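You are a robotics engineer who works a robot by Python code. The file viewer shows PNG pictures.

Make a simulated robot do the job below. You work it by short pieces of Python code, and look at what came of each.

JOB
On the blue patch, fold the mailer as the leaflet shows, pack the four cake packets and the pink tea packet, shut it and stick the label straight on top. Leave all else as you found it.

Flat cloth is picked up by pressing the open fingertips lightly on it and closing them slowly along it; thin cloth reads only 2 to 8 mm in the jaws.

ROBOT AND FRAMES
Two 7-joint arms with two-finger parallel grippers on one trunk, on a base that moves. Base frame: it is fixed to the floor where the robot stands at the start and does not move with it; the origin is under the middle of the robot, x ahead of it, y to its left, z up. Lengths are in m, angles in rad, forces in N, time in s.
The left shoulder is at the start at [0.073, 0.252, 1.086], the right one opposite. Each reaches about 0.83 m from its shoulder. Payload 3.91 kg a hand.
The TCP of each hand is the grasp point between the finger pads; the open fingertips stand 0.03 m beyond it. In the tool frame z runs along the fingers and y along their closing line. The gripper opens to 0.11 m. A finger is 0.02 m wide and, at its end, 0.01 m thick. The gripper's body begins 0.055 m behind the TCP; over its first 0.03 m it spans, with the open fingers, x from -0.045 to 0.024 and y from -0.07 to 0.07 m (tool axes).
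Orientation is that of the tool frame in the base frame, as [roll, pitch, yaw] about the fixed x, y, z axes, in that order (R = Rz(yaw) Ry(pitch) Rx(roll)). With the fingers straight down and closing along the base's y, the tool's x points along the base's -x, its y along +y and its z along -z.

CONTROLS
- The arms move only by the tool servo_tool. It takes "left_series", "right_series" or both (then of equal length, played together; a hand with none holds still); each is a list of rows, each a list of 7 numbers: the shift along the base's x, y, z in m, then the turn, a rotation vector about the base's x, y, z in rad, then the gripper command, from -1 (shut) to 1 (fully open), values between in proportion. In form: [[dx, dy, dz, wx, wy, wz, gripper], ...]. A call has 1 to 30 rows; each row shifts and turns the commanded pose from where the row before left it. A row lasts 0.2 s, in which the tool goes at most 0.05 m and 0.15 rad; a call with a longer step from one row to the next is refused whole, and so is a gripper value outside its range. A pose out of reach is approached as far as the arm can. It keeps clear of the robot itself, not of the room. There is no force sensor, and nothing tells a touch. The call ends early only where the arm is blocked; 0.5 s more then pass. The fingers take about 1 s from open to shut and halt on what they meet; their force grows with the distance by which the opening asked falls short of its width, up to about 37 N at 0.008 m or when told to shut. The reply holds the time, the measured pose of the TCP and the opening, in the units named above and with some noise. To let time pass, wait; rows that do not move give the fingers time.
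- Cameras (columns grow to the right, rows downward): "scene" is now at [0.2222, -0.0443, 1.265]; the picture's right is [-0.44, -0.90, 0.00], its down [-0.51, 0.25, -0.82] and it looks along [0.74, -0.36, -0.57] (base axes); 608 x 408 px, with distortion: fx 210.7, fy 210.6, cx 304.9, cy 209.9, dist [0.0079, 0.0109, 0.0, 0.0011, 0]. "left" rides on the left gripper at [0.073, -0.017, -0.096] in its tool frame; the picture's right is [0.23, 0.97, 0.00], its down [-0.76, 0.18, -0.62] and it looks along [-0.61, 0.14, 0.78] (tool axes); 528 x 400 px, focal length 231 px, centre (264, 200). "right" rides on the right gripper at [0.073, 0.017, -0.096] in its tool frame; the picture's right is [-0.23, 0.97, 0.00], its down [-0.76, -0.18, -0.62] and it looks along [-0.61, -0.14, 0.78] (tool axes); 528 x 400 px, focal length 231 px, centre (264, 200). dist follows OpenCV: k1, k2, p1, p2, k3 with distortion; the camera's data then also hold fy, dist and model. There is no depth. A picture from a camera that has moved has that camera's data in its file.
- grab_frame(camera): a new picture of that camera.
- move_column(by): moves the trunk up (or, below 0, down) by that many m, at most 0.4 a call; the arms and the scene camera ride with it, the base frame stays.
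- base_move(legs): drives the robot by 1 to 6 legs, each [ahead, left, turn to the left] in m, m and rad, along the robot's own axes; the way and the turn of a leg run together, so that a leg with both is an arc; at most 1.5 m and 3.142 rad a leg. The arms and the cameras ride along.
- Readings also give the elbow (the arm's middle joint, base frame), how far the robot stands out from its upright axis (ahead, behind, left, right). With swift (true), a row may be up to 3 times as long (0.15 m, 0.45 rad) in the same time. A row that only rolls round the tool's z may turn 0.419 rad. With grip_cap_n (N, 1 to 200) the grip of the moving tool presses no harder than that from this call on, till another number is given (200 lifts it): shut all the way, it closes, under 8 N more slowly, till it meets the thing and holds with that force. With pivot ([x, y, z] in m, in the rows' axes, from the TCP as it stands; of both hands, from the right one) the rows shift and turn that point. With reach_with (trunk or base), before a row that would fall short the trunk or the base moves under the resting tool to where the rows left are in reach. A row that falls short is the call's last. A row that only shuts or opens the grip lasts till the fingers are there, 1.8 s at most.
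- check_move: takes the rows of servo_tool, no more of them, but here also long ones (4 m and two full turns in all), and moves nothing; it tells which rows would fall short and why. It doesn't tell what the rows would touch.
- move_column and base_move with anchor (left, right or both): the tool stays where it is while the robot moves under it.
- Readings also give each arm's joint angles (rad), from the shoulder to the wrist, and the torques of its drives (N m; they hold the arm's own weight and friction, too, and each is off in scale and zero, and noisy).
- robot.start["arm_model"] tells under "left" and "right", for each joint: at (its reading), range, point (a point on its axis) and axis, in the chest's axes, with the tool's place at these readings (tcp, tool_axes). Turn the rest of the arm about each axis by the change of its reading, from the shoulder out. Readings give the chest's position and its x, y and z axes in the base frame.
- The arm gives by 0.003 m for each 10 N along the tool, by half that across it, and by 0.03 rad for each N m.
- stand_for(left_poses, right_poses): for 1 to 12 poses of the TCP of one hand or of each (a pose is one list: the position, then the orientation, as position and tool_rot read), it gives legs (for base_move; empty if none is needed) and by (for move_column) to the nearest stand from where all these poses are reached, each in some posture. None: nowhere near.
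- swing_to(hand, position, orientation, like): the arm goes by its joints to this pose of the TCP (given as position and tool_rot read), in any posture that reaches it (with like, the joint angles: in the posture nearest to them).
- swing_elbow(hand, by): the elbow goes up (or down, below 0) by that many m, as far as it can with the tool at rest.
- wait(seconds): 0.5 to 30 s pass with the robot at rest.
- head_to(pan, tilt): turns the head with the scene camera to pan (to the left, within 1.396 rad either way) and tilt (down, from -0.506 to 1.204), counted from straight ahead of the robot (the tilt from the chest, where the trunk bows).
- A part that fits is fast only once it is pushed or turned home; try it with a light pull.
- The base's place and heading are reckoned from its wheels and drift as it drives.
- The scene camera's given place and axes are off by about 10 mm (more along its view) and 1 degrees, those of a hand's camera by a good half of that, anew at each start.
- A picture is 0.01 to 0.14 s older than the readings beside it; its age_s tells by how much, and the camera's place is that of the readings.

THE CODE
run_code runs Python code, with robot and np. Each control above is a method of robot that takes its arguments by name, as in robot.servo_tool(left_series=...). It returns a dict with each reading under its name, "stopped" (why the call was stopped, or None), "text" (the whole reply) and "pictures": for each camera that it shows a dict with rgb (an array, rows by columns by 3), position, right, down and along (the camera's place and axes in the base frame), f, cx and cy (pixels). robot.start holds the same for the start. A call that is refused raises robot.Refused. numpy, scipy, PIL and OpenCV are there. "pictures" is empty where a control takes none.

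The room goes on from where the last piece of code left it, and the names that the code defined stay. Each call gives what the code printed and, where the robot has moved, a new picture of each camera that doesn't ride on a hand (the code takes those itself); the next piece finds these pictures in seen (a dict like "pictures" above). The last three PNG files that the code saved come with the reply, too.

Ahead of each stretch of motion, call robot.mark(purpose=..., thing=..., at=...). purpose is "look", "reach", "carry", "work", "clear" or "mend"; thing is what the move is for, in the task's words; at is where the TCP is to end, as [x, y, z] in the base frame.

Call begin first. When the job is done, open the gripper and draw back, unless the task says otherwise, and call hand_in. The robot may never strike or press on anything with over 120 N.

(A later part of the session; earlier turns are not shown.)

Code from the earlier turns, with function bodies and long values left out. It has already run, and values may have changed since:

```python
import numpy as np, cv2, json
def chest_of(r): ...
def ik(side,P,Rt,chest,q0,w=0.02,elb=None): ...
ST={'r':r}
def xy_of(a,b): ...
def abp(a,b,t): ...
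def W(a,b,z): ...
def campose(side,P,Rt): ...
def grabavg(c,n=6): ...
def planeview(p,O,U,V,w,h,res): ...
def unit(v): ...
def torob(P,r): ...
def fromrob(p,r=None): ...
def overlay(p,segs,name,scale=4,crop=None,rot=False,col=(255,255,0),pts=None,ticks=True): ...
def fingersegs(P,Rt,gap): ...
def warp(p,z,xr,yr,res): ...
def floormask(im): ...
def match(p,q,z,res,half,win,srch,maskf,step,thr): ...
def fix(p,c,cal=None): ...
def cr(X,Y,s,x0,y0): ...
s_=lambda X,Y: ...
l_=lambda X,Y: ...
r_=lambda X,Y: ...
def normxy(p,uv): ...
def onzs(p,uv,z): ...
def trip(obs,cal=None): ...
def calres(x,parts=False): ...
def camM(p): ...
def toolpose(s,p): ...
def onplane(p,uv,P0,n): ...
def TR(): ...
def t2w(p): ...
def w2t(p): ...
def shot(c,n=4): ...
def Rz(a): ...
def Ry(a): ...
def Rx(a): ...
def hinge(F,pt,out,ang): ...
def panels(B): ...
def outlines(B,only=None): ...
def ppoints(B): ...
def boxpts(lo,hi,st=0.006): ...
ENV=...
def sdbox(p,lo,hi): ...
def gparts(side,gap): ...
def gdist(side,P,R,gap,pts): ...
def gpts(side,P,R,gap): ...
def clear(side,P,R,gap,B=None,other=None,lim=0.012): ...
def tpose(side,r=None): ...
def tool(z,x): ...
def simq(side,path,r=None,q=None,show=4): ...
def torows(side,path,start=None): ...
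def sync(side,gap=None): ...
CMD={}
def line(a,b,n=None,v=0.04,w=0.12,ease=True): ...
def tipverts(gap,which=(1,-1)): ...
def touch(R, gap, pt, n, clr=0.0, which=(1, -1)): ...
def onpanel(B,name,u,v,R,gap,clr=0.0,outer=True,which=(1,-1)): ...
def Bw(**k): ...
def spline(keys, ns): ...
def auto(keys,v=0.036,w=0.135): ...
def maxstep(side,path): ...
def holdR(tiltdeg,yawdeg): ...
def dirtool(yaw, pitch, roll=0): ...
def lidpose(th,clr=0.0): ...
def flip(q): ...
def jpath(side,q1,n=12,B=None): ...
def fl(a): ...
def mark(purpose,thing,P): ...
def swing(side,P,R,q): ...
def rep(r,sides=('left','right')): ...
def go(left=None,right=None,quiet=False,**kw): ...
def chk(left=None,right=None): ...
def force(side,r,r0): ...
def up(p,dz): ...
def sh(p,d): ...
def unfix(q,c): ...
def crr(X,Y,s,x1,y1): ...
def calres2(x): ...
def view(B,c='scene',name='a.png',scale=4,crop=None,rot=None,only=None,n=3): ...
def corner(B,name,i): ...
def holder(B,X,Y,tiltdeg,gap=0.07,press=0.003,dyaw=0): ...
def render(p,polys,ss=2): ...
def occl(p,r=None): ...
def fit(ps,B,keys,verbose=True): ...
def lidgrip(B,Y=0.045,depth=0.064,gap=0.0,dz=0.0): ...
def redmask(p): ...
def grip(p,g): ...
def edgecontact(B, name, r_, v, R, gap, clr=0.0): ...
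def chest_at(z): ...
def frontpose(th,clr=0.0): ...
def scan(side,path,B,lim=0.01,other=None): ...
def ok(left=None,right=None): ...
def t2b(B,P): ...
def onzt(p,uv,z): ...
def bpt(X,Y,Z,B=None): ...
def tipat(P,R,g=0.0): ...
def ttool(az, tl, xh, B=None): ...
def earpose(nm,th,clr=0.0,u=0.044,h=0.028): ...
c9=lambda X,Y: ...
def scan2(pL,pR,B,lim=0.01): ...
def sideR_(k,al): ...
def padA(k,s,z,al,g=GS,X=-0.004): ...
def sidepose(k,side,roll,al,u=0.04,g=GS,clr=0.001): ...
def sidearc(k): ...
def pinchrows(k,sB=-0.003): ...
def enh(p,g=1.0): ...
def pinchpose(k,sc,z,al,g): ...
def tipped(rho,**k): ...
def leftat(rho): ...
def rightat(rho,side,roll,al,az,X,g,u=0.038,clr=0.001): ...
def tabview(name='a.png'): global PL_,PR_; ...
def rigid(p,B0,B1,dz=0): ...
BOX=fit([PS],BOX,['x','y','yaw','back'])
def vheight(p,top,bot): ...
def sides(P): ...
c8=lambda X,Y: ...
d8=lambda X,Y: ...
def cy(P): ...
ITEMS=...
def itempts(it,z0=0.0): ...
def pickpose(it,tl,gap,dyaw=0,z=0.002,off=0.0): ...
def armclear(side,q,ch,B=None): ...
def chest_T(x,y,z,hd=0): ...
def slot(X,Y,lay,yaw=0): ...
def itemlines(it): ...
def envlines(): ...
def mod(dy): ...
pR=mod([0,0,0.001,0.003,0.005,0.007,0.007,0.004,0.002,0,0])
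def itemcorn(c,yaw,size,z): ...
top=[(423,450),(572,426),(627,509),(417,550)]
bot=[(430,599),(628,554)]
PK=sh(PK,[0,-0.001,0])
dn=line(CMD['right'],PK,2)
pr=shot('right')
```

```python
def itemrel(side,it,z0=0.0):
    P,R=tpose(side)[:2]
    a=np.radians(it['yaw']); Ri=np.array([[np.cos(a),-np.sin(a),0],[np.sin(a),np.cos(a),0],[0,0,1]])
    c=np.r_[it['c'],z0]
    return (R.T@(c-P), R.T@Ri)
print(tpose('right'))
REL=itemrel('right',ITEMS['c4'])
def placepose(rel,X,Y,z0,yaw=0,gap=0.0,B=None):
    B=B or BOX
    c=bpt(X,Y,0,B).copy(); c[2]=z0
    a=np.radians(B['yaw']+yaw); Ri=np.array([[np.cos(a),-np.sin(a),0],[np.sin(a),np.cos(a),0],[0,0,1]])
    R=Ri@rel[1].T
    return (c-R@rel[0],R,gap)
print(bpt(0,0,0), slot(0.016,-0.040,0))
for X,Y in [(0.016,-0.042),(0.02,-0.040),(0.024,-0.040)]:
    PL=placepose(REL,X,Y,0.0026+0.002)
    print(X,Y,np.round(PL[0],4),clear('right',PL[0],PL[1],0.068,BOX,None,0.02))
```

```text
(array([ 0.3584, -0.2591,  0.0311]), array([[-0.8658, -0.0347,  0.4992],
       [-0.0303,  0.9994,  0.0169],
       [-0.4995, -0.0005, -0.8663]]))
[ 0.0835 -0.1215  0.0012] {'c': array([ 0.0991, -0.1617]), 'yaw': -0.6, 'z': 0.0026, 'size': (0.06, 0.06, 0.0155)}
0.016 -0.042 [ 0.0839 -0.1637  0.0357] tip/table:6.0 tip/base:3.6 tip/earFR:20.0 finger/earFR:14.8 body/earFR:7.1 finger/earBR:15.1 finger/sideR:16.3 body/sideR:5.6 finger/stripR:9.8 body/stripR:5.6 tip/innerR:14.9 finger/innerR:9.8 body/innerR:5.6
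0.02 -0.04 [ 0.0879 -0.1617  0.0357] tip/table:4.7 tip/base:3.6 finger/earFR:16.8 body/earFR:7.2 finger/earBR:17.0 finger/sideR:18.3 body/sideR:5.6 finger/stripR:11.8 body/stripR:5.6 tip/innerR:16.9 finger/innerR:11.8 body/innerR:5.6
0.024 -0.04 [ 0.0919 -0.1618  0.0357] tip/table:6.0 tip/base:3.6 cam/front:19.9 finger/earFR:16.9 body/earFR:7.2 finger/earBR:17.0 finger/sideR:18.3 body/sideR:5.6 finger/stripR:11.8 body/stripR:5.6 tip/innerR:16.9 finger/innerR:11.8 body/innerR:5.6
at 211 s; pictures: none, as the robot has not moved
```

```python
from scipy.spatial import cKDTree
def heldpts(rel,size,P,R):
    g=[np.linspace(-s/2,s/2,7) for s in size[:2]]
    pts=np.array([[x,y,z] for x in g[0] for y in g[1] for z in (0,size[2])])
    return (P+R@rel[0])+pts@(R@rel[1]).T
pp=ppoints(BOX); print(type(pp), list(pp.keys())[:20] if hasattr(pp,'keys') else len(pp)); print(type(ENV), list(ENV.keys()))
def heldscan(rel,size,path,B=None,lim=0.02):
    B=B or BOX
    obs=dict(ppoints(B)); obs.update(ENV)
    trees={k:cKDTree(np.asarray(v)) for k,v in obs.items() if k not in ('table',)}
    out=[]
    for i,p in enumerate(path):
        H=heldpts(rel,size,p[0],p[1])
        for k,t in trees.items():
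            d=t.query(H)[0].min()
            if d<lim: out.append((i,k,round(d*1000,1)))
    return out
PL=placepose(REL,0.018,-0.041,0.0026+0.0015)
g=0.0
back=[(p[0],p[1],g) for p in pR[::-1]]
k=[grip(CMD['right'],g), back[0], back[2], back[5], back[8], (np.array([0.13,-0.335,0.135]),holdR(28,6),g),(np.array([0.085,-0.25,0.135]),holdR(30,1),g),(PL[0]+[-0.004,-0.008,0.085],PL[1],g),(PL[0]+[0,0,0.03],PL[1],g),PL]
pC=auto(k)
print(len(pC))
for p in pC: print(np.round(p[0],3))
print(scan('right',[grip(p,0.06) for p in pC],BOX,0.018)); print(heldscan(REL,ITEMS['c4']['size'],pC)); print(ok(right=pC))
```

```text
<class 'dict'> ['base', 'front', 'back', 'earFL', 'earFR', 'earBL', 'earBR', 'lid', 'tuck', 'dustL', 'dustR', 'sideL', 'stripL', 'innerL', 'sideR', 'stripR', 'innerR']
<class 'dict'> ['table', 'disp', 'leaflet']
21
[ 0.349 -0.265  0.059]
[ 0.342 -0.271  0.062]
[ 0.335 -0.278  0.065]
[ 0.322 -0.292  0.073]
[ 0.305 -0.31   0.084]
[ 0.285 -0.328  0.095]
[ 0.259 -0.345  0.106]
[ 0.229 -0.362  0.117]
[ 0.2   -0.369  0.125]
[ 0.175 -0.364  0.13 ]
[ 0.151 -0.351  0.134]
[ 0.13  -0.335  0.135]
[ 0.111 -0.312  0.135]
[ 0.093 -0.281  0.135]
[ 0.085 -0.25   0.135]
[ 0.083 -0.219  0.133]
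[ 0.082 -0.188  0.128]
[ 0.082 -0.171  0.12 ]
[ 0.084 -0.165  0.098]
[ 0.086 -0.163  0.065]
[ 0.086 -0.163  0.035]
right (np.float64(0.036), np.float64(0.079), 21) [(2, 'cam/dustR:16.6'), (3, 'cam/dustR:17.0'), (4, 'body/leaflet:13.8'), (19, 'finger/stripR:14.9 finger/innerR:14.9'), (20, 'tip/table:4.7 tip/base:3.0 body/earFR:6.7 body/sideR:5.1 finger/stripR:14.8 body/stripR:5.1 finger/innerR:14.8 body/innerR:5.1')]
None
[(12, 'dustR', np.float64(5.5)), (13, 'dustR', np.float64(16.0)), (20, 'base', np.float64(3.1)), (20, 'back', np.float64(19.2))]
True
at 211 s; pictures: scene
```

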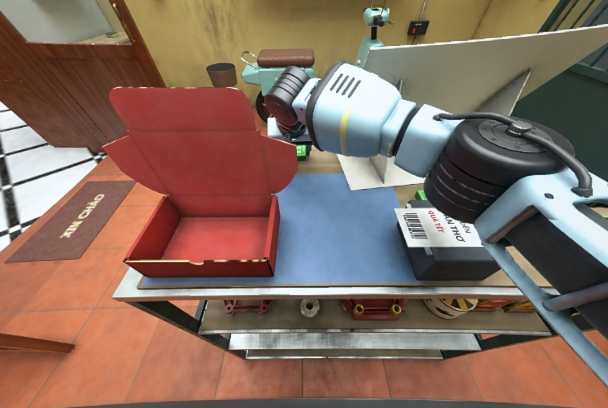

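```python
k=[grip(CMD['right'],g), back[0], back[2], back[5], back[8], (np.array([0.115,-0.352,0.132]),holdR(28,6),g),(np.array([0.072,-0.265,0.132]),holdR(30,1),g),(PL[0]+[-0.006,-0.01,0.08],PL[1],g),(PL[0]+[0,0,0.028],PL[1],g),PL]
pC=auto(k)
pC=pC[:-1]+[up(PL,0.009),PL]
print(scan('right',[grip(p,0.06) for p in pC],BOX,0.018)); hs=heldscan(REL,ITEMS['c4']['size'],pC); print(hs); o=ok(right=pC); print(o,len(pC))
if o and all(h[2]>12 for h in hs if h[1]!='base'):
    mark('carry','cake packet into the mailer',PL[0])
    r=go(right=pC)
    pr=shot('right')
    it=slot(0.018,-0.041,0)
    overlay(pr,outlines(BOX),'b.png',scale=2,rot=True)
```

```text
right (np.float64(0.037), np.float64(0.079), 22) [(2, 'cam/dustR:16.6'), (3, 'cam/dustR:17.0'), (4, 'body/leaflet:13.8'), (18, 'tip/stripR:17.1 tip/innerR:17.1'), (19, 'finger/stripR:14.9 finger/innerR:14.9'), (20, 'tip/table:13.4 tip/base:12.0 body/earFR:15.6 body/sideR:14.1 finger/stripR:14.8 body/stripR:14.1 finger/innerR:14.8 body/innerR:14.1'), (21, 'tip/table:4.7 tip/base:3.0 body/earFR:6.7 body/sideR:5.1 finger/stripR:14.8 body/stripR:5.1 finger/innerR:14.8 body/innerR:5.1')]
None
[(20, 'base', np.float64(12.0)), (20, 'back', np.float64(19.5)), (21, 'base', np.float64(3.1)), (21, 'back', np.float64(19.2))]
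True 22
t 215.8 stopped: None chest z 1.1359
  right [ 0.0852 -0.162   0.0357] d [-0.7  0.7  0.5] dR [-0.002  0.    -0.   ] gap 0.0598 q [ 2.21 -0.14 -1.64  1.74  1.21 -1.61  1.88]
at 216 s; pictures: scene, b.png
```

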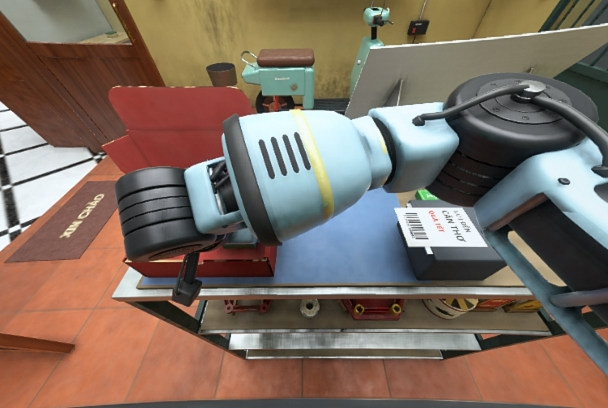

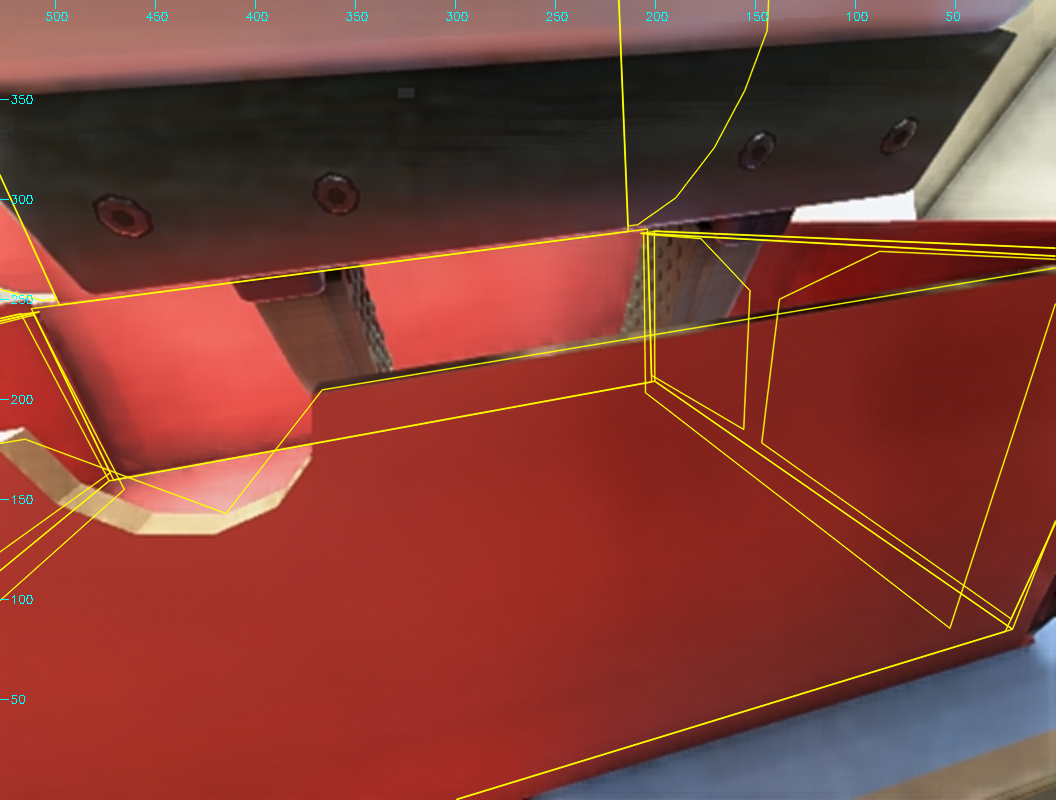

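```python
for tl in (0,5,10,15,20):
    PK=pickpose(ITEMS['cD'],tl,0.08,0)
    print(tl,np.round(PK[0],4),clear('right',PK[0],PK[1],0.08,BOX,None,0.03))
    PL2=pickpose(slot(0.018,0.041,0),tl,0.068)
    print('   ',clear('right',PL2[0],PL2[1],0.068,BOX,None,0.02))
```

```text
0 [ 0.178  -0.574   0.0323] tip/table:2.0
    tip/table:4.6 tip/base:3.4 finger/earBL:16.2 body/lid:7.8 wrist/lid:6.6 body/tuck:19.2 wrist/tuck:7.4 body/dustL:7.7 wrist/dustL:9.6 finger/sideL:17.7 finger/stripL:11.2 tip/innerL:16.2 finger/innerL:11.2
5 [ 0.1755 -0.574   0.033 ] tip/table:2.4 body/disp:26.5
    tip/table:4.7 tip/base:3.4 finger/earFL:19.0 finger/earBL:16.2 body/lid:15.2 body/dustL:15.1 finger/sideL:17.7 finger/stripL:11.2 tip/innerL:16.2 finger/innerL:11.2
10 [ 0.173  -0.5739  0.0335] tip/table:2.7 body/disp:19.6 cam/disp:26.1
    tip/table:4.8 tip/base:3.4 finger/earFL:17.3 finger/earBL:16.2 finger/sideL:17.7 body/sideL:19.9 finger/stripL:11.2 body/stripL:19.9 tip/innerL:16.2 finger/innerL:11.2 body/innerL:19.9
15 [ 0.1705 -0.5739  0.0337] tip/table:2.9 finger/disp:26.9 body/disp:12.6 cam/disp:15.7
    tip/table:4.8 tip/base:3.4 finger/earFL:16.4 body/earFL:19.4 finger/earBL:16.2 finger/sideL:17.7 body/sideL:17.1 finger/stripL:11.2 body/stripL:17.1 tip/innerL:16.2 finger/innerL:11.2 body/innerL:17.1
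20 [ 0.1681 -0.5738  0.0337] tip/table:3.1 finger/table:29.3 finger/disp:20.3 body/disp:5.6 cam/disp:4.7
    tip/table:4.7 tip/base:3.4 finger/earFL:16.2 body/earFL:15.4 finger/earBL:16.2 finger/sideL:17.7 body/sideL:13.7 finger/stripL:11.2 body/stripL:13.7 tip/innerL:16.2 finger/innerL:11.2 body/innerL:13.7
at 216 s; pictures: none, as the robot has not moved
```

```python
PLd=up(PL,-0.0012)
PK=pickpose(ITEMS['cD'],10,0.08,0)
rel=[PLd,grip(PLd,0.069)]
k=[grip(PLd,0.069),(PL[0]+[-0.002,0,0.035],PL[1],0.069),(PL[0]+[-0.006,-0.012,0.085],holdR(28,0),0.072),(np.array([0.075,-0.27,0.14]),holdR(22,0),0.08),(np.array([0.13,-0.44,0.145]),holdR(14,-1),0.08),(np.array([0.168,-0.555,0.125]),holdR(10,-1),0.08),(PK[0]+[0.0,0,0.052],PK[1],0.08)]
pR=auto(k)
for p in pR: print(np.round(p[0],3))
print(scan('right',pR+line(pR[-1],PK,3),BOX,0.018)); print(ok(right=rel+pR+line(pR[-1],PK,3)))
simq('right',rel+pR+line(pR[-1],PK,3))
PL2=pickpose(slot(0.018,0.041,0),10,0.068)
print(ok(right=[up(PL,0.04),up(PL,0.08)]+line(up(PL,0.08),up(PL2,0.08))+line(up(PL2,0.08),PL2)))
simq('right',[up(PL,0.04),up(PL,0.08)]+line(up(PL,0.08),up(PL2,0.08))+line(up(PL2,0.08),PL2))
print([ (j['range']) for j in robot.start['arm_model']['right']['joints']] if 'joints' in robot.start['arm_model']['right'] else robot.start['arm_model']['right'].keys())
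```

```text
[ 0.085 -0.163  0.051]
[ 0.084 -0.163  0.07 ]
[ 0.082 -0.166  0.098]
[ 0.08  -0.175  0.12 ]
[ 0.078 -0.196  0.13 ]
[ 0.076 -0.233  0.136]
[ 0.075 -0.27   0.14 ]
[ 0.079 -0.304  0.142]
[ 0.089 -0.339  0.143]
[ 0.103 -0.374  0.144]
[ 0.118 -0.408  0.145]
[ 0.13  -0.44   0.145]
[ 0.141 -0.473  0.143]
[ 0.152 -0.506  0.139]
[ 0.162 -0.535  0.133]
[ 0.168 -0.555  0.125]
[ 0.171 -0.567  0.109]
[ 0.173 -0.574  0.085]
right (np.float64(0.038), np.float64(0.035), 21) [(0, 'finger/earFR:15.4 finger/earBR:15.7 finger/sideR:16.9 tip/stripR:17.5 finger/stripR:10.4 tip/innerR:15.5 finger/innerR:10.4'), (1, 'finger/sideR:17.0 tip/stripR:15.4 finger/stripR:10.5 tip/innerR:15.4 finger/innerR:10.5'), (2, 'tip/stripR:11.7 tip/innerR:11.7'), (19, 'tip/table:17.5'), (20, 'tip/table:2.7')]
None
True
0 [ 2.21 -0.13 -1.64  1.75  1.21 -1.61  1.88] err 0.0 0.0 elb [ 0.05 -0.46  0.23]
4 [ 2.3  -0.11 -1.52  1.73  1.32 -1.69  1.82] err 0.0 0.0 elb [ 0.04 -0.47  0.26]
8 [ 2.31  0.2  -1.39  1.96  1.52 -1.76  1.75] err 0.0 0.0 elb [ 0.05 -0.57  0.27]
12 [ 2.25  0.6  -1.33  2.02  1.6  -1.78  1.43] err 0.0 0.0 elb [ 0.01 -0.7   0.25]
16 [ 2.2   0.88 -1.33  1.9   1.61 -1.78  1.03] err 0.0 0.0 elb [-0.04 -0.77  0.22]
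20 [ 2.08  0.98 -1.38  1.9   1.52 -1.67  0.92] err 0.0 0.0 elb [-0.06 -0.8   0.19]
22 [ 2.02  0.99 -1.41  1.92  1.46 -1.6   0.93] err 0.0 0.0 elb [-0.07 -0.8   0.18]
right hand would fall short: row 4, 5, 6 (row 4: the arm would meet the robot's body; short by 0.012 m and 0.052 rad; no clear posture reaches the last pose from here; it does with the base 0.071 m ahead and 0.071 to the left; it does with the tool turned by [0.244, -0.105, 0.052] rad about the base
False
0 [ 2.27 -0.12 -1.57  1.73  1.27 -1.66  1.84] err 0.0 0.0 elb [ 0.05 -0.47  0.25]
4 [ 2.27 -0.33 -1.42  1.23  1.5  -1.71  1.56] err 0.0 0.0 elb [ 0.02 -0.4   0.25]
8 [ 2.13 -0.38 -1.52  1.16  1.46 -1.61  1.54] err 0.0 0.0 elb [ 0.02 -0.39  0.21]
dict_keys(['at', 'range', 'point', 'axis', 'slides', 'tcp', 'tool_axes'])
at 216 s; pictures: scene
```

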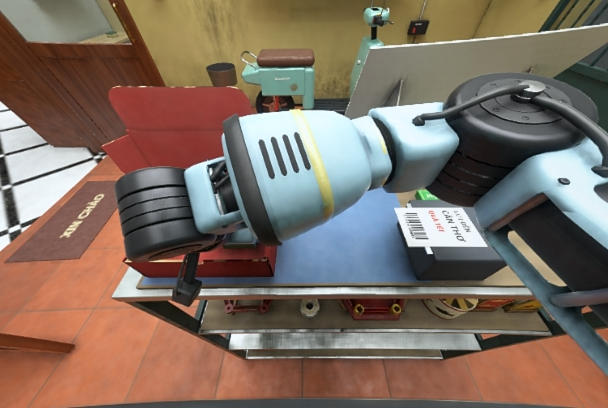

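```python
mark('clear','cake packet in the mailer',PLd[0]+[0,0,0.08])
r=go(right=rel+pR[:4])
mark('reach','cake packet (behind the dispenser)',PK[0])
r=go(right=pR[4:])
pr=shot('right'); ps=shot('scene')
overlay(pr,itemlines(ITEMS['cD'])+envlines(),'b.png',scale=2,rot=True)
it=slot(0.018,-0.041,0)
overlay(ps,outlines(BOX)+itemlines(it),'a.png',scale=4,crop=(90,70,320,300))
print({k:v for k,v in r.items() if k not in ('pictures','text')}.keys())
```

```text
t 217.9 stopped: None chest z 1.1398
  right [ 0.081  -0.1719  0.1209] d [1.  2.8 0.7] dR [ 0.003 -0.    -0.001] gap 0.0739 q [ 2.31 -0.09 -1.48  1.72  1.36 -1.71  1.79]
t 221.2 stopped: None chest z 1.1344
  right [ 0.173  -0.5733  0.0836] d [-0.   0.6 -1.9] dR [-0.002 -0.001 -0.003] gap 0.0797 q [ 2.17  0.97 -1.45  1.89  1.56 -1.66  0.93]
dict_keys(['stopped', 'clock', 'left_position', 'left_tool_rot', 'left_finger_gap', 'left_joint angles', 'left_joint torques', 'left_elbow', 'right_position', 'right_tool_rot', 'right_finger_gap', 'right_joint angles', 'right_joint torques', 'right_elbow', "right joints allow a turn about the tool's z of", 'trunk travel left (down, up)', 'robot x, y, heading', 'stands out', 'chest position', 'chest axes', 'head pan, tilt'])
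at 221 s; pictures: scene, b.png, a.png
```

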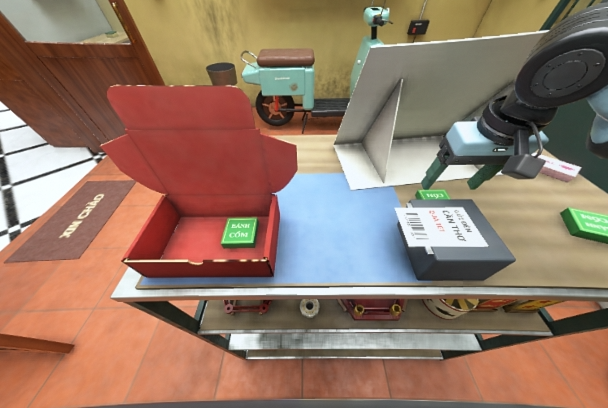

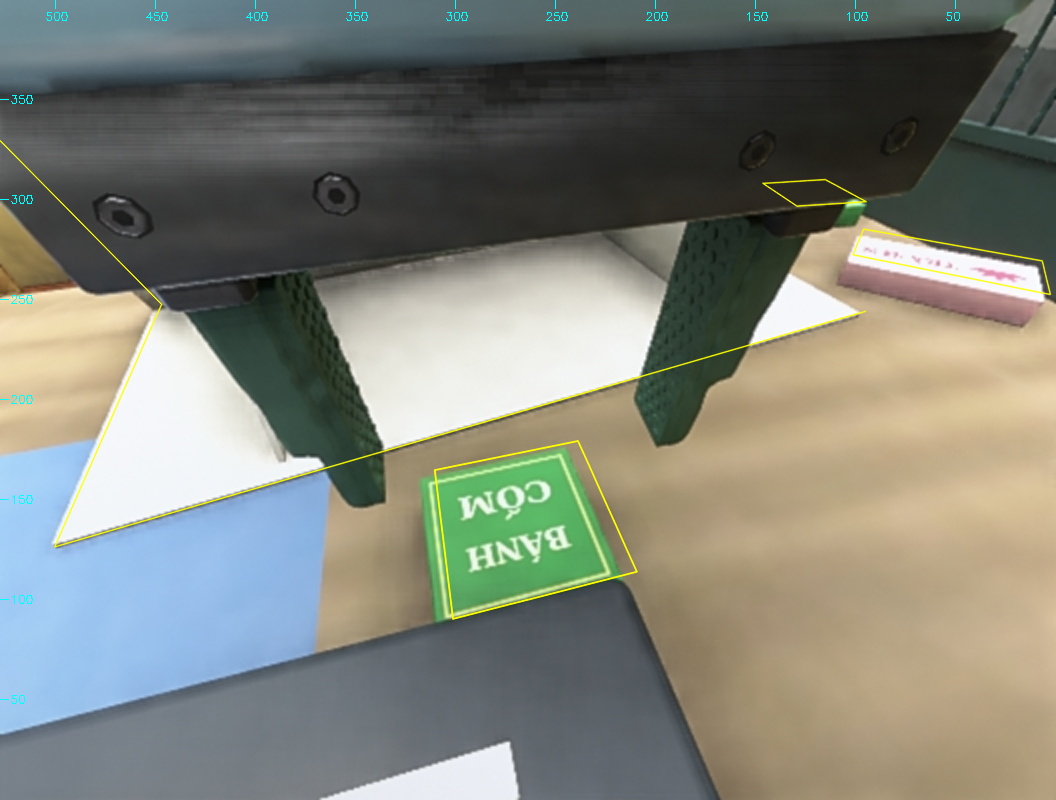

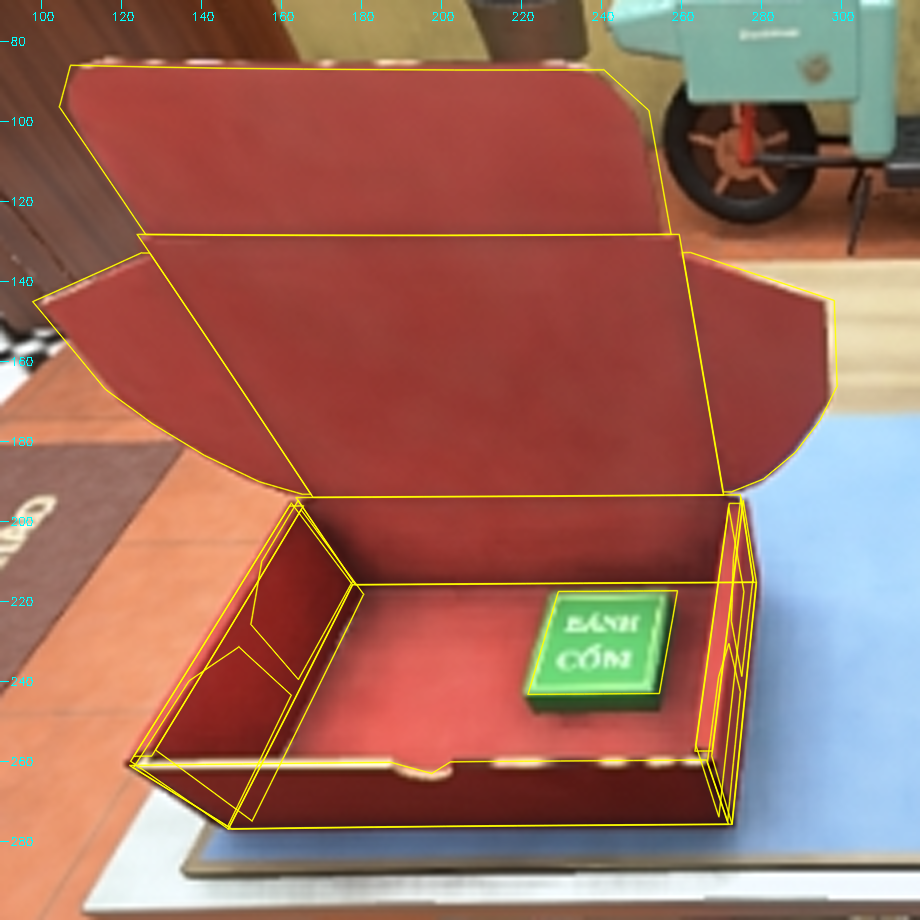

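```python
pts=[(429,484),(562,453),(611,573),(444,617)]
W=np.array([onzt(pr,crr(X,Y,2,528,400),0.0155) for X,Y in pts]); print(np.round(W,4),W.mean(0))
def yawof(W):
    a=[]
    for i in range(4):
        d=W[(i+1)%4]-W[i]; an=np.degrees(np.arctan2(d[1],d[0])); a.append((an+45)%90-45)
    return np.round(a,1),np.mean(a)
print(yawof(W))
for X,Y in [(0,735),(300,657),(620,578),(720,799)]: print('disp',np.round(onzt(pr,crr(X,Y,2,528,400),0.069),4))
for X,Y in [(857,236),(1040,270),(1044,299),(846,258)]: print('tea',np.round(onzt(pr,crr(X,Y,2,528,400),0.018),4))
print(r['stands out'])
```

```text
[[ 0.2019 -0.5418  0.0155]
 [ 0.2027 -0.5961  0.0155]
 [ 0.1491 -0.5953  0.0155]
 [ 0.1496 -0.541   0.0155]] [ 0.1758 -0.5686  0.0155]
(array([ 0.8, -0.8, -0.5, -0.8]), np.float64(-0.33593774166584467))
disp [ 0.1255 -0.4726  0.069 ]
disp [ 0.1248 -0.5197  0.069 ]
disp [ 0.1232 -0.5812  0.069 ]
disp [ 0.088  -0.5817  0.069 ]
tea [ 0.3373 -0.8614  0.018 ]
tea [ 0.2607 -0.9254  0.018 ]
tea [ 0.2342 -0.892   0.018 ]
tea [ 0.3106 -0.8283  0.018 ]
[0.546, 0.295, 0.635, 0.581]
at 221 s; pictures: none, as the robot has not moved
```

```python
ITEMS['cD']['c']=np.array([0.176,-0.5686]); ITEMS['cD']['yaw']=-0.3
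ITEMS['tea']['c']=np.array([0.286,-0.878])
PK=sh(pickpose(ITEMS['cD'],10,0.08,0),[0.001,-0.0007,0.001])
dn=[(PK[0]+[0,0,0.026],PK[1],0.08),(PK[0]+[0,0,0.007],PK[1],0.08),PK]
print(scan('right',dn,BOX,0.02), ok(right=dn))
r=go(right=dn+[grip(PK,0.0)],grip_cap_n=8)
pr=shot('right')
overlay(pr,itemlines(ITEMS['cD'])+envlines(),'b.png',scale=2,rot=True)
REL=itemrel('right',ITEMS['cD'])
PL=placepose(REL,0.018,-0.040,0.0026+0.0155+0.001)
g=0.0
k=[grip(CMD['right'],g),(PK[0]+[0.001,0.002,0.045],PK[1],g),(np.array([0.165,-0.545,0.128]),PK[1],g),(np.array([0.115,-0.44,0.14]),PK[1],g),(np.array([0.078,-0.33,0.14]),PK[1],g),(np.array([0.076,-0.23,0.135]),PL[1],g),(PL[0]+[-0.008,-0.008,0.062],PL[1],g),(PL[0]+[0,0,0.022],PL[1],g),PL]
pC=auto(k); pC=pC[:-1]+[up(PL,0.007),PL]
for p in pC: print(np.round(p[0],3))
print(scan('right',[grip(p,0.06) for p in pC],BOX,0.018)); hs=heldscan(REL,ITEMS['cD']['size'],pC); print(hs); o=ok(right=pC); print(o,len(pC))
```

```text
right (np.float64(0.025), np.float64(0.012), 3) [(1, 'tip/table:10.1'), (2, 'tip/table:3.3 body/disp:19.3')]
None True
t 223.7 stopped: None chest z 1.1362
  right [ 0.1719 -0.5665  0.0331] d [-0.1  2.8 -1.4] dR [-0.003 -0.     0.001] gap 0.0595 q [ 2.09  0.98 -1.5   1.93  1.48 -1.56  0.95]
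[ 0.173 -0.569  0.057]
[ 0.173 -0.567  0.079]
[ 0.17  -0.559  0.108]
[ 0.165 -0.545  0.128]
[ 0.156 -0.525  0.133]
[ 0.142 -0.498  0.137]
[ 0.128 -0.469  0.139]
[ 0.115 -0.44   0.14 ]
[ 0.103 -0.413  0.14 ]
[ 0.092 -0.387  0.14 ]
[ 0.082 -0.359  0.14 ]
[ 0.078 -0.33   0.14 ]
[ 0.077 -0.298  0.139]
[ 0.076 -0.263  0.138]
[ 0.076 -0.23   0.135]
[ 0.081 -0.193  0.127]
[ 0.089 -0.168  0.114]
[ 0.094 -0.162  0.096]
[ 0.097 -0.16   0.074]
[ 0.097 -0.16   0.059]
[ 0.097 -0.16   0.052]
right (np.float64(0.039), np.float64(0.002), 21) []
None
[(20, 'base', np.float64(17.9)), (20, 'back', np.float64(19.8))]
True 21
at 224 s; pictures: scene, b.png
```

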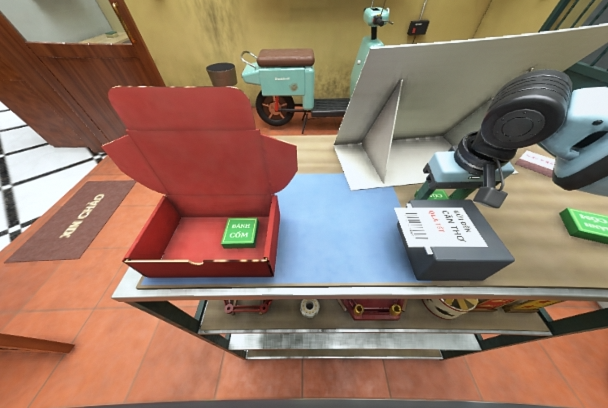

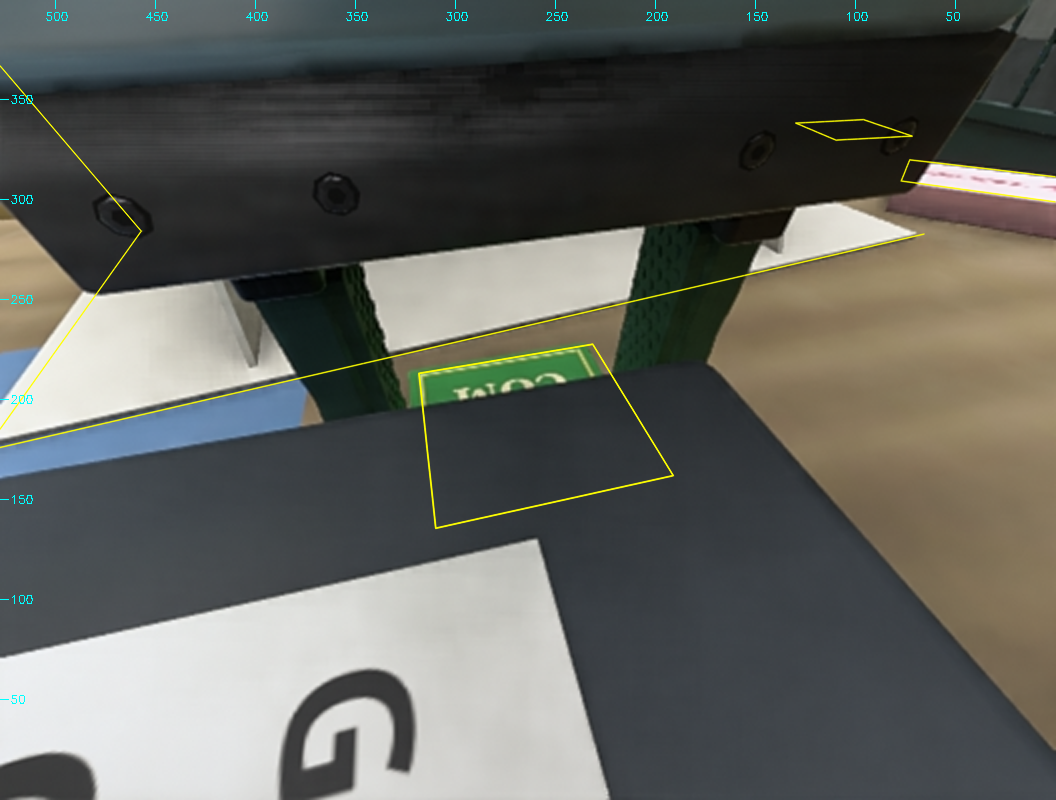

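```python
print(REL[0]); REL=(REL[0]*np.array([1,0,1]),REL[1])
PL=placepose(REL,0.018,-0.041,0.0026+0.0155+0.001)
k=[grip(CMD['right'],g),(PK[0]+[0.001,0.002,0.045],PK[1],g),(np.array([0.165,-0.545,0.128]),PK[1],g),(np.array([0.115,-0.44,0.14]),PK[1],g),(np.array([0.078,-0.33,0.14]),PK[1],g),(np.array([0.076,-0.23,0.135]),PL[1],g),(PL[0]+[-0.008,-0.008,0.062],PL[1],g),(PL[0]+[0,0,0.022],PL[1],g),PL]
pC=auto(k); pC=pC[:-1]+[up(PL,0.007),PL]
o=ok(right=pC); print(o)
if o:
    mark('carry','cake packet into the mailer',PL[0])
    r=go(right=pC)
    pr=shot('right')
    overlay(pr,outlines(BOX)+itemlines(slot(0.018,-0.041,1)),'b.png',scale=2,rot=True)
```

```text
[ 0.0017 -0.002   0.0333]
True
t 228.3 stopped: None chest z 1.1387
  right [ 0.0975 -0.1634  0.0545] d [ 0.6 -0.9  2.3] dR [-0.    -0.     0.005] gap 0.0594 q [ 2.22 -0.12 -1.58  1.5   1.56 -1.57  1.62]
at 228 s; pictures: scene, b.png
```

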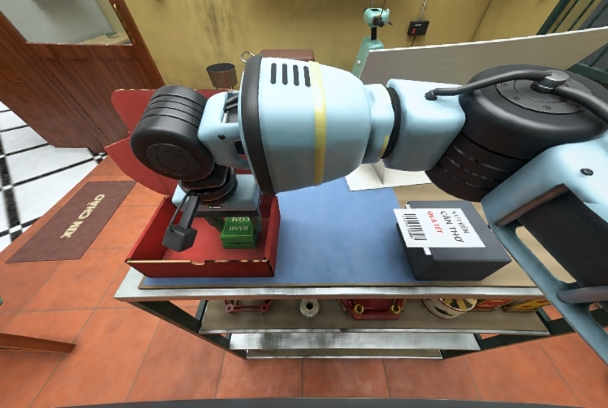

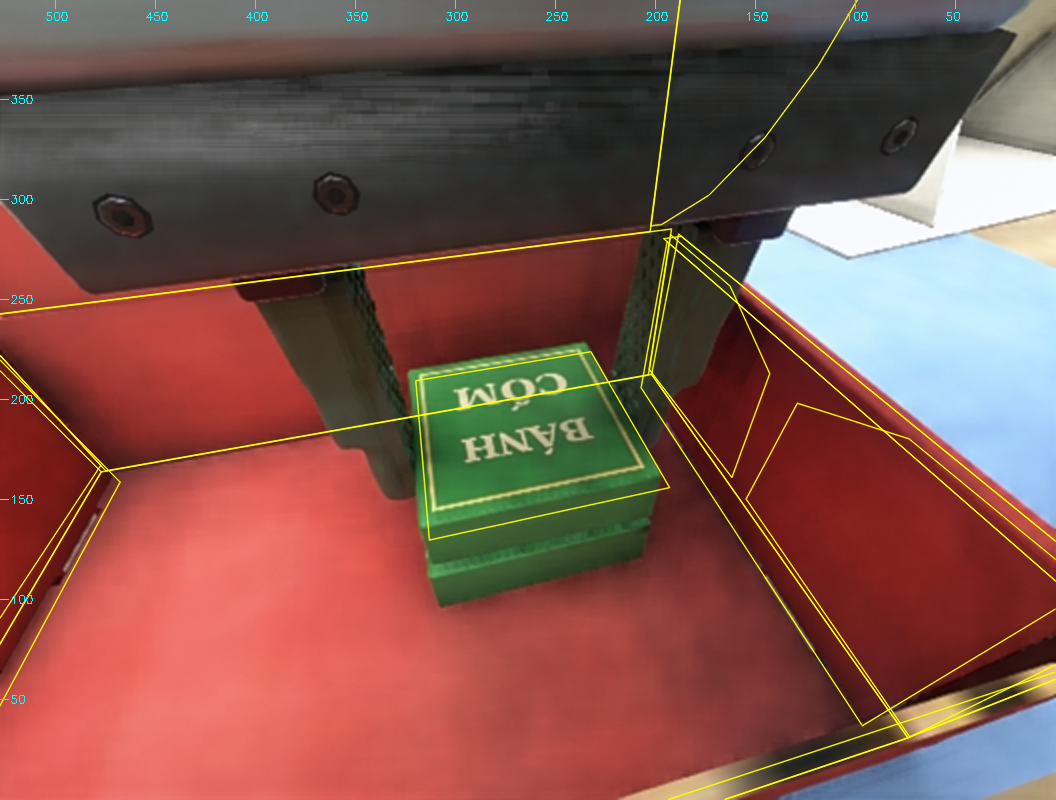

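```python
PLd=up(PL,-0.0025)
rel=[PLd,grip(PLd,0.069)]
ITEMS['cN']['c']=np.array([0.108,-0.826])
PK=pickpose(ITEMS['cN'],15,0.085,0)
k=[grip(PLd,0.069),(PL[0]+[-0.002,0,0.03],PL[1],0.069),(PL[0]+[-0.012,-0.014,0.066],PL[1],0.072),(np.array([0.075,-0.27,0.135]),holdR(11,-2),0.08),(np.array([0.078,-0.5,0.14]),holdR(13,-10),0.085),(np.array([0.088,-0.72,0.125]),holdR(15,-19),0.085),(PK[0]+[-0.004,0.012,0.062],PK[1],0.085),(PK[0]+[0.0,0,0.042],PK[1],0.085)]
pR=auto(k,v=0.044)
print(len(pR))
print(scan('right',pR+line(pR[-1],PK,3),BOX,0.018)); o=ok(right=rel+pR+line(pR[-1],PK,2)); print(o)
simq('right',rel+pR+line(pR[-1],PK,3))
if o:
    mark('clear','cake packet in the mailer',PLd[0]+[0,0,0.066])
    r=go(right=rel+pR[:2])
    mark('reach','cake packet (near right)',PK[0])
    r=go(right=pR[2:])
    pr=shot('right'); ps=shot('scene')
    segs=envlines()
    for n in ('cN','cF','tea'): segs+=itemlines(ITEMS[n])
    overlay(pr,segs,'b.png',scale=2,rot=True)
```

```text
21
right (np.float64(0.04), np.float64(0.027), 24) [(0, 'tip/stripR:15.7 tip/innerR:15.7'), (22, 'tip/table:14.4'), (23, 'tip/table:2.0')]
None
True
0 [ 2.21 -0.11 -1.58  1.51  1.56 -1.56  1.63] err 0.0 0.0 elb [ 0.05 -0.47  0.24]
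4 [ 2.33 -0.   -1.46  1.64  1.68 -1.68  1.66] err 0.0 0.0 elb [ 0.05 -0.51  0.28]
8 [ 2.33  0.42 -1.43  2.01  1.72 -1.72  1.69] err 0.0 0.0 elb [ 0.03 -0.65  0.28]
12 [ 2.32  0.9  -1.39  2.21  1.71 -1.76  1.49] err 0.0 0.0 elb [-0.05 -0.78  0.25]
16 [ 2.29  1.3  -1.4   2.17  1.63 -1.77  1.13] err 0.0 0.0 elb [-0.16 -0.85  0.22]
20 [ 2.24  1.52 -1.44  1.94  1.51 -1.68  0.77] err 0.0 0.0 elb [-0.23 -0.87  0.2 ]
24 [ 2.14  1.57 -1.53  1.88  1.45 -1.5   0.69] err 0.0 0.0 elb [-0.24 -0.87  0.19]
25 [ 2.13  1.57 -1.55  1.88  1.43 -1.46  0.7 ] err 0.0 0.0 elb [-0.24 -0.87  0.19]
t 229.8 stopped: None chest z 1.1359
  right [ 0.0865 -0.1746  0.1186] d [1.6 2.  0.4] dR [-0.    -0.002  0.   ] gap 0.0721 q [ 2.32 -0.09 -1.47  1.53  1.66 -1.67  1.63]
t 234.1 stopped: None chest z 1.1383
  right [ 0.1016 -0.823   0.0758] d [0.5 0.2 0.1] dR [0.001 0.003 0.006] gap 0.0854 q [ 2.09  1.55 -1.39  1.86  1.47 -1.58  0.67]
at 234 s; pictures: scene, b.png
```

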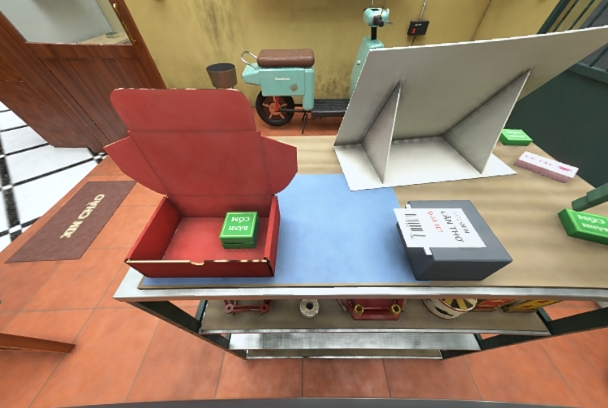

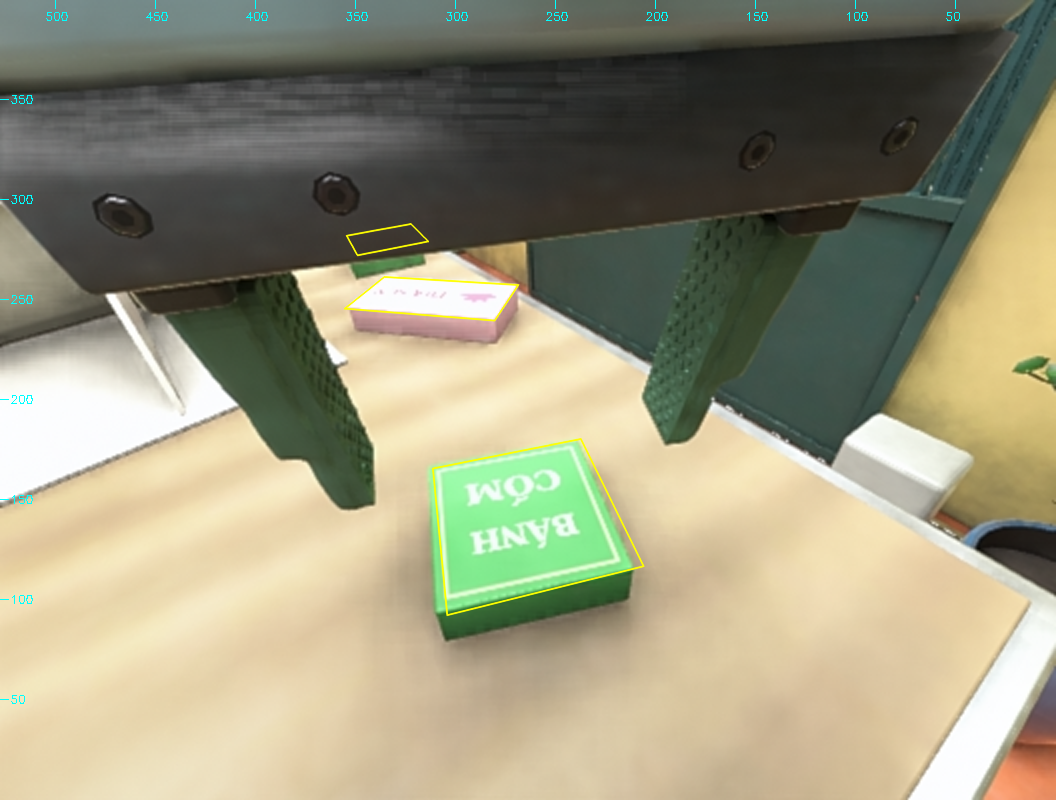

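```python
pts=[(436,472),(575,444),(620,562),(447,598)]
W=np.array([onzt(pr,crr(X,Y,2,528,400),0.0155) for X,Y in pts]); print(np.round(W,4),W.mean(0),yawof(W))
for X,Y in [(359,279),(424,264)]: print('cF bottom',np.round(onzt(pr,crr(X,Y,2,528,400),0.0),4))
ITEMS['cN']['c']=W.mean(0)[:2]; ITEMS['cN']['yaw']=float(yawof(W)[1])
PK=sh(pickpose(ITEMS['cN'],15,0.085,0),[0,0,0.001])
dn=[(PK[0]+[0,0,0.021],PK[1],0.085),(PK[0]+[0,0,0.006],PK[1],0.085),PK]
o=ok(right=dn)
assert o and abs(ITEMS['cN']['yaw']+22)<6
r=go(right=dn+[grip(PK,0.0)],grip_cap_n=8)
REL=itemrel('right',ITEMS['cN']); REL=(REL[0]*np.array([1,0,1]),REL[1])
PL=placepose(REL,0.018,-0.040,0.0026+0.031+0.0005)
g=0.0
k=[grip(CMD['right'],g),(PK[0]+[0.0,0.008,0.04],PK[1],g),(np.array([0.095,-0.74,0.125]),holdR(15,-19),g),(np.array([0.08,-0.52,0.145]),holdR(15,-10),g),(np.array([0.072,-0.3,0.142]),PL[1],g),(PL[0]+[-0.008,-0.022,0.058],PL[1],g),(PL[0]+[0,0,0.022],PL[1],g),PL]
pC=auto(k,v=0.044); pC=pC[:-1]+[up(PL,0.007),PL]
print(scan('right',[grip(p,0.06) for p in pC],BOX,0.018)); hs=heldscan(REL,ITEMS['cD']['size'],pC,lim=0.025); print(hs); o=ok(right=pC); print(o,len(pC))
```

```text
[[ 0.1443 -0.8096  0.0155]
 [ 0.1234 -0.8613  0.0155]
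 [ 0.0741 -0.8379  0.0155]
 [ 0.0959 -0.7893  0.0155]] [ 0.1094 -0.8245  0.0155] (array([-22. , -25.3, -24.1, -22.7]), np.float64(-23.54023865825455))
cF bottom [ 0.3962 -0.861   0.    ]
cF bottom [ 0.3897 -0.9162  0.    ]
t 237.2 stopped: None chest z 1.1383
  right [ 0.1035 -0.8227  0.0349] d [ 1.  -1.2  0.2] dR [0.001 0.003 0.006] gap 0.0596 q [ 2.01  1.56 -1.43  1.88  1.43 -1.47  0.72]
right (np.float64(0.043), np.float64(0.028), 22) [(21, 'finger/stripR:16.3 finger/innerR:16.3')]
None
[(19, 'back', np.float64(21.5)), (19, 'lid', np.float64(22.1)), (20, 'back', np.float64(20.7)), (20, 'lid', np.float64(23.0)), (21, 'back', np.float64(20.4))]
True 22
at 237 s; pictures: scene
```

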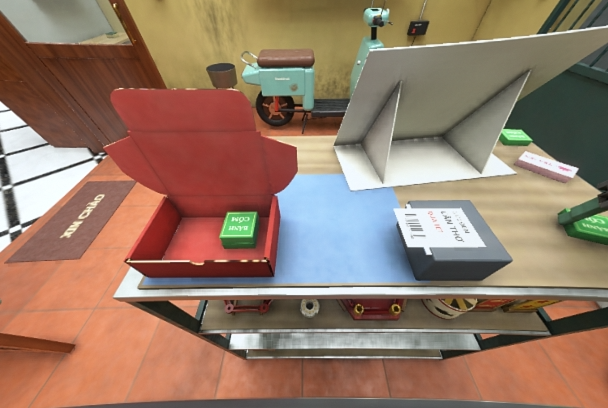

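```python
mark('carry','cake packet into the mailer',PL[0])
r=go(right=pC)
pr=shot('right')
overlay(pr,outlines(BOX)+itemlines(slot(0.018,-0.040,2)),'b.png',scale=2,rot=True)
```

```text
t 242.2 stopped: None chest z 1.1398
  right [ 0.0934 -0.1597  0.072 ] d [-1.6  1.9  3. ] dR [ 0.002 -0.    -0.003] gap 0.0598 q [ 2.22 -0.12 -1.54  1.55  1.49 -1.61  1.67]
at 242 s; pictures: scene, b.png
```

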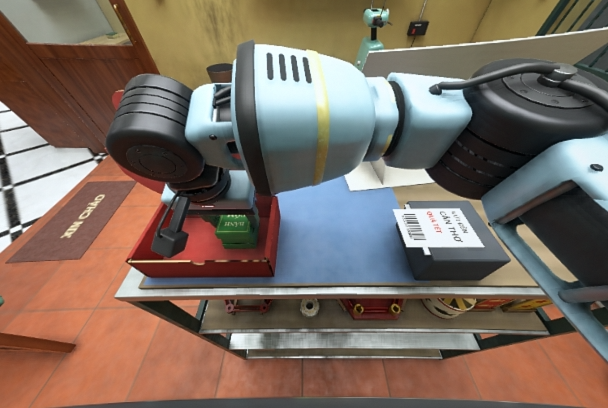

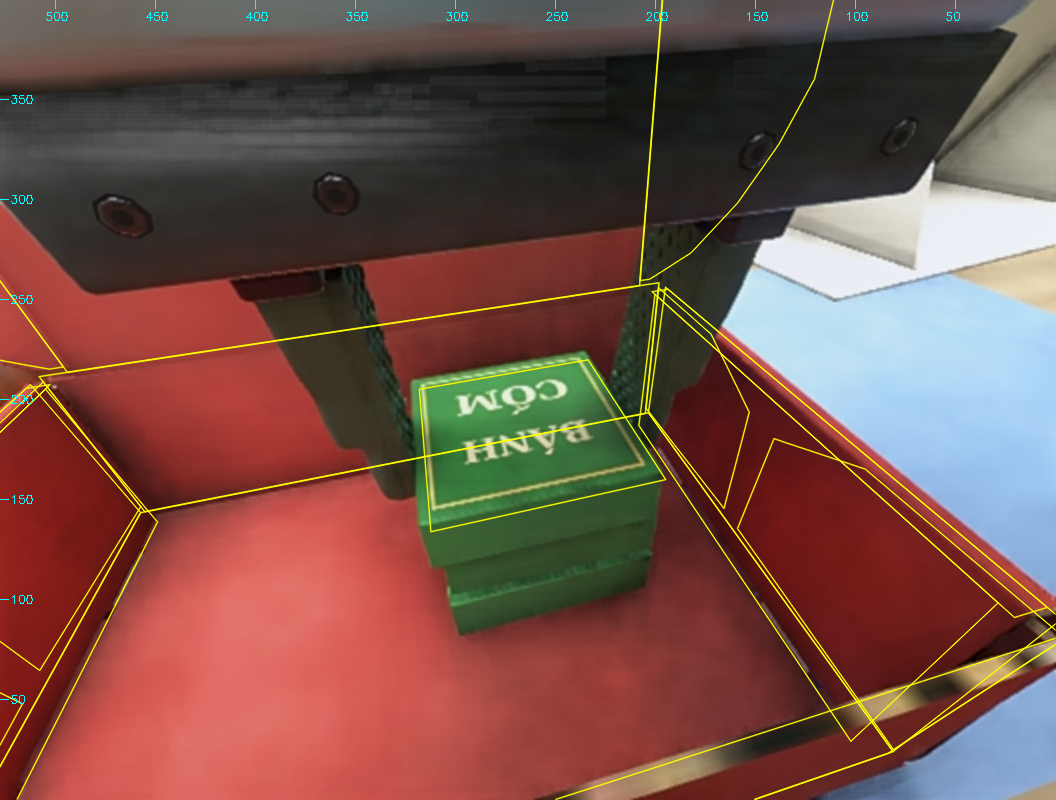

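```python
ITEMS['cF']['c']=np.array([0.425,-0.893]); ITEMS['cF']['yaw']=-8
q0=np.array([2.09,0.5,-1.5,1.0,1.2,-1.3,0.9])
print(chest_of(ST['r']), chest_T(-0.34,-0.285,1.138))
res=ik('right',t2w(CMD['right'][0]),TR()@CMD['right'][1],chest_of(ST['r']),np.array(ST['r']['right_joint angles']))
print(res)
```

```text
(array([0.4017, 0.5146, 1.1398]), array([[ 0.819 ,  0.3895,  0.4214],
       [-0.3462,  0.921 , -0.1785],
       [-0.4576,  0.0003,  0.8892]])) (array([0.4043, 0.5139, 1.138 ]), array([[ 0.8157,  0.3872,  0.4297],
       [-0.3426,  0.922 , -0.1805],
       [-0.4661,  0.    ,  0.8847]]))
(array([ 2.2213, -0.116 , -1.5421,  1.5522,  1.487 , -1.6091,  1.6672]), np.float64(1.0296359234262054e-07), np.float64(7.213290344379397e-07), array([[0.3472, 0.3401, 1.1306],
       [0.3199, 0.2756, 1.1306],
       [0.4144, 0.2482, 1.1478],
       [0.6431, 0.2131, 1.1884],
       [0.7003, 0.2982, 1.1948],
       [0.7619, 0.4978, 1.1972],
       [0.7749, 0.4924, 1.144 ]]))
at 242 s; pictures: none, as the robot has not moved
```

```python
print(np.round(robot.start['arm_model']['right']['range'],2))
for yb in (-0.48,-0.56,-0.64,-0.72):
    for tl in (25,30,35,40):
        PK=pickpose(ITEMS['cF'],tl,0.085,0)
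        ch=chest_T(-0.34,yb,1.138)
        q,e1,e2,pts=ik('right',t2w(PK[0]),TR()@PK[1],ch,q0)
        print(yb,tl,np.round(q,2),round(e1*1000,1),armclear('right',q,ch,BOX),'|',clear('right',PK[0],PK[1],0.085,BOX,None,0.03))
```

```text
[[-1.15  2.97]
 [-0.4   2.57]
 [-2.57  2.57]
 [ 0.03  2.51]
 [-2.86  2.86]
 [-2.01  2.01]
 [-3.    3.  ]]
-0.48 25 [ 2.04  0.56 -1.42  0.68  1.34 -1.23  0.27] 0.0 {'leaflet': 0.017} | tip/table:2.1 finger/table:28.3 body/leaflet:11.2 wrist/leaflet:14.3
-0.48 30 [ 2.03  0.66 -1.45  0.87  1.3  -1.14  0.38] 0.0 {'leaflet': 0.026} | tip/table:1.9 finger/table:27.0 body/leaflet:11.0 wrist/leaflet:13.6
-0.48 35 [ 2.02  0.72 -1.48  1.    1.24 -1.06  0.48] 0.0 {'leaflet': 0.038} | tip/table:1.9 finger/table:25.6 body/leaflet:11.8 wrist/leaflet:25.0
-0.48 40 [ 2.    0.78 -1.5   1.11  1.16 -0.98  0.58] 0.0 {} | tip/table:1.9 finger/table:24.1 cam/table:27.3 body/leaflet:16.3 cam/leaflet:27.5
-0.56 25 [ 2.05  0.51 -1.47  0.84  1.3  -1.25  0.49] 0.0 {'leaflet': 0.017} | tip/table:2.1 finger/table:28.3 body/leaflet:11.2 wrist/leaflet:14.3
-0.56 30 [ 2.04  0.58 -1.49  0.99  1.24 -1.18  0.59] 0.0 {'leaflet': 0.026} | tip/table:1.9 finger/table:27.0 body/leaflet:11.0 wrist/leaflet:13.6
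-0.56 35 [ 2.03  0.64 -1.51  1.11  1.16 -1.11  0.69] 0.0 {'leaflet': 0.038} | tip/table:1.9 finger/table:25.6 body/leaflet:11.8 wrist/leaflet:25.0
-0.56 40 [ 2.02  0.69 -1.53  1.21  1.07 -1.05  0.79] 0.0 {} | tip/table:1.9 finger/table:24.1 cam/table:27.3 body/leaflet:16.3 cam/leaflet:27.5
-0.64 25 [ 2.06  0.4  -1.49  0.87  1.26 -1.28  0.64] 0.0 {'leaflet': 0.017} | tip/table:2.1 finger/table:28.3 body/leaflet:11.2 wrist/leaflet:14.3
-0.64 30 [ 2.05  0.46 -1.52  1.01  1.19 -1.22  0.75] 0.0 {'leaflet': 0.026} | tip/table:1.9 finger/table:27.0 body/leaflet:11.0 wrist/leaflet:13.6
-0.64 35 [ 2.04  0.51 -1.54  1.13  1.11 -1.16  0.85] 0.0 {'leaflet': 0.038} | tip/table:1.9 finger/table:25.6 body/leaflet:11.8 wrist/leaflet:25.0
-0.64 40 [ 2.03  0.55 -1.55  1.23  1.   -1.11  0.94] 0.0 {} | tip/table:1.9 finger/table:24.1 cam/table:27.3 body/leaflet:16.3 cam/leaflet:27.5
-0.72 25 [ 2.07  0.23 -1.5   0.81  1.24 -1.3   0.74] 0.0 {'leaflet': 0.017} | tip/table:2.1 finger/table:28.3 body/leaflet:11.2 wrist/leaflet:14.3
-0.72 30 [ 2.06  0.3  -1.53  0.96  1.16 -1.25  0.85] 0.0 {'leaflet': 0.026} | tip/table:1.9 finger/table:27.0 body/leaflet:11.0 wrist/leaflet:13.6
-0.72 35 [ 2.05  0.35 -1.55  1.08  1.07 -1.2   0.96] 0.0 {'leaflet': 0.038} | tip/table:1.9 finger/table:25.6 body/leaflet:11.8 wrist/leaflet:25.0
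-0.72 40 [ 2.04  0.39 -1.57  1.17  0.97 -1.17  1.05] 0.0 {} | tip/table:1.9 finger/table:24.1 cam/table:27.3 body/leaflet:16.3 cam/leaflet:27.5
at 242 s; pictures: none, as the robot has not moved
```

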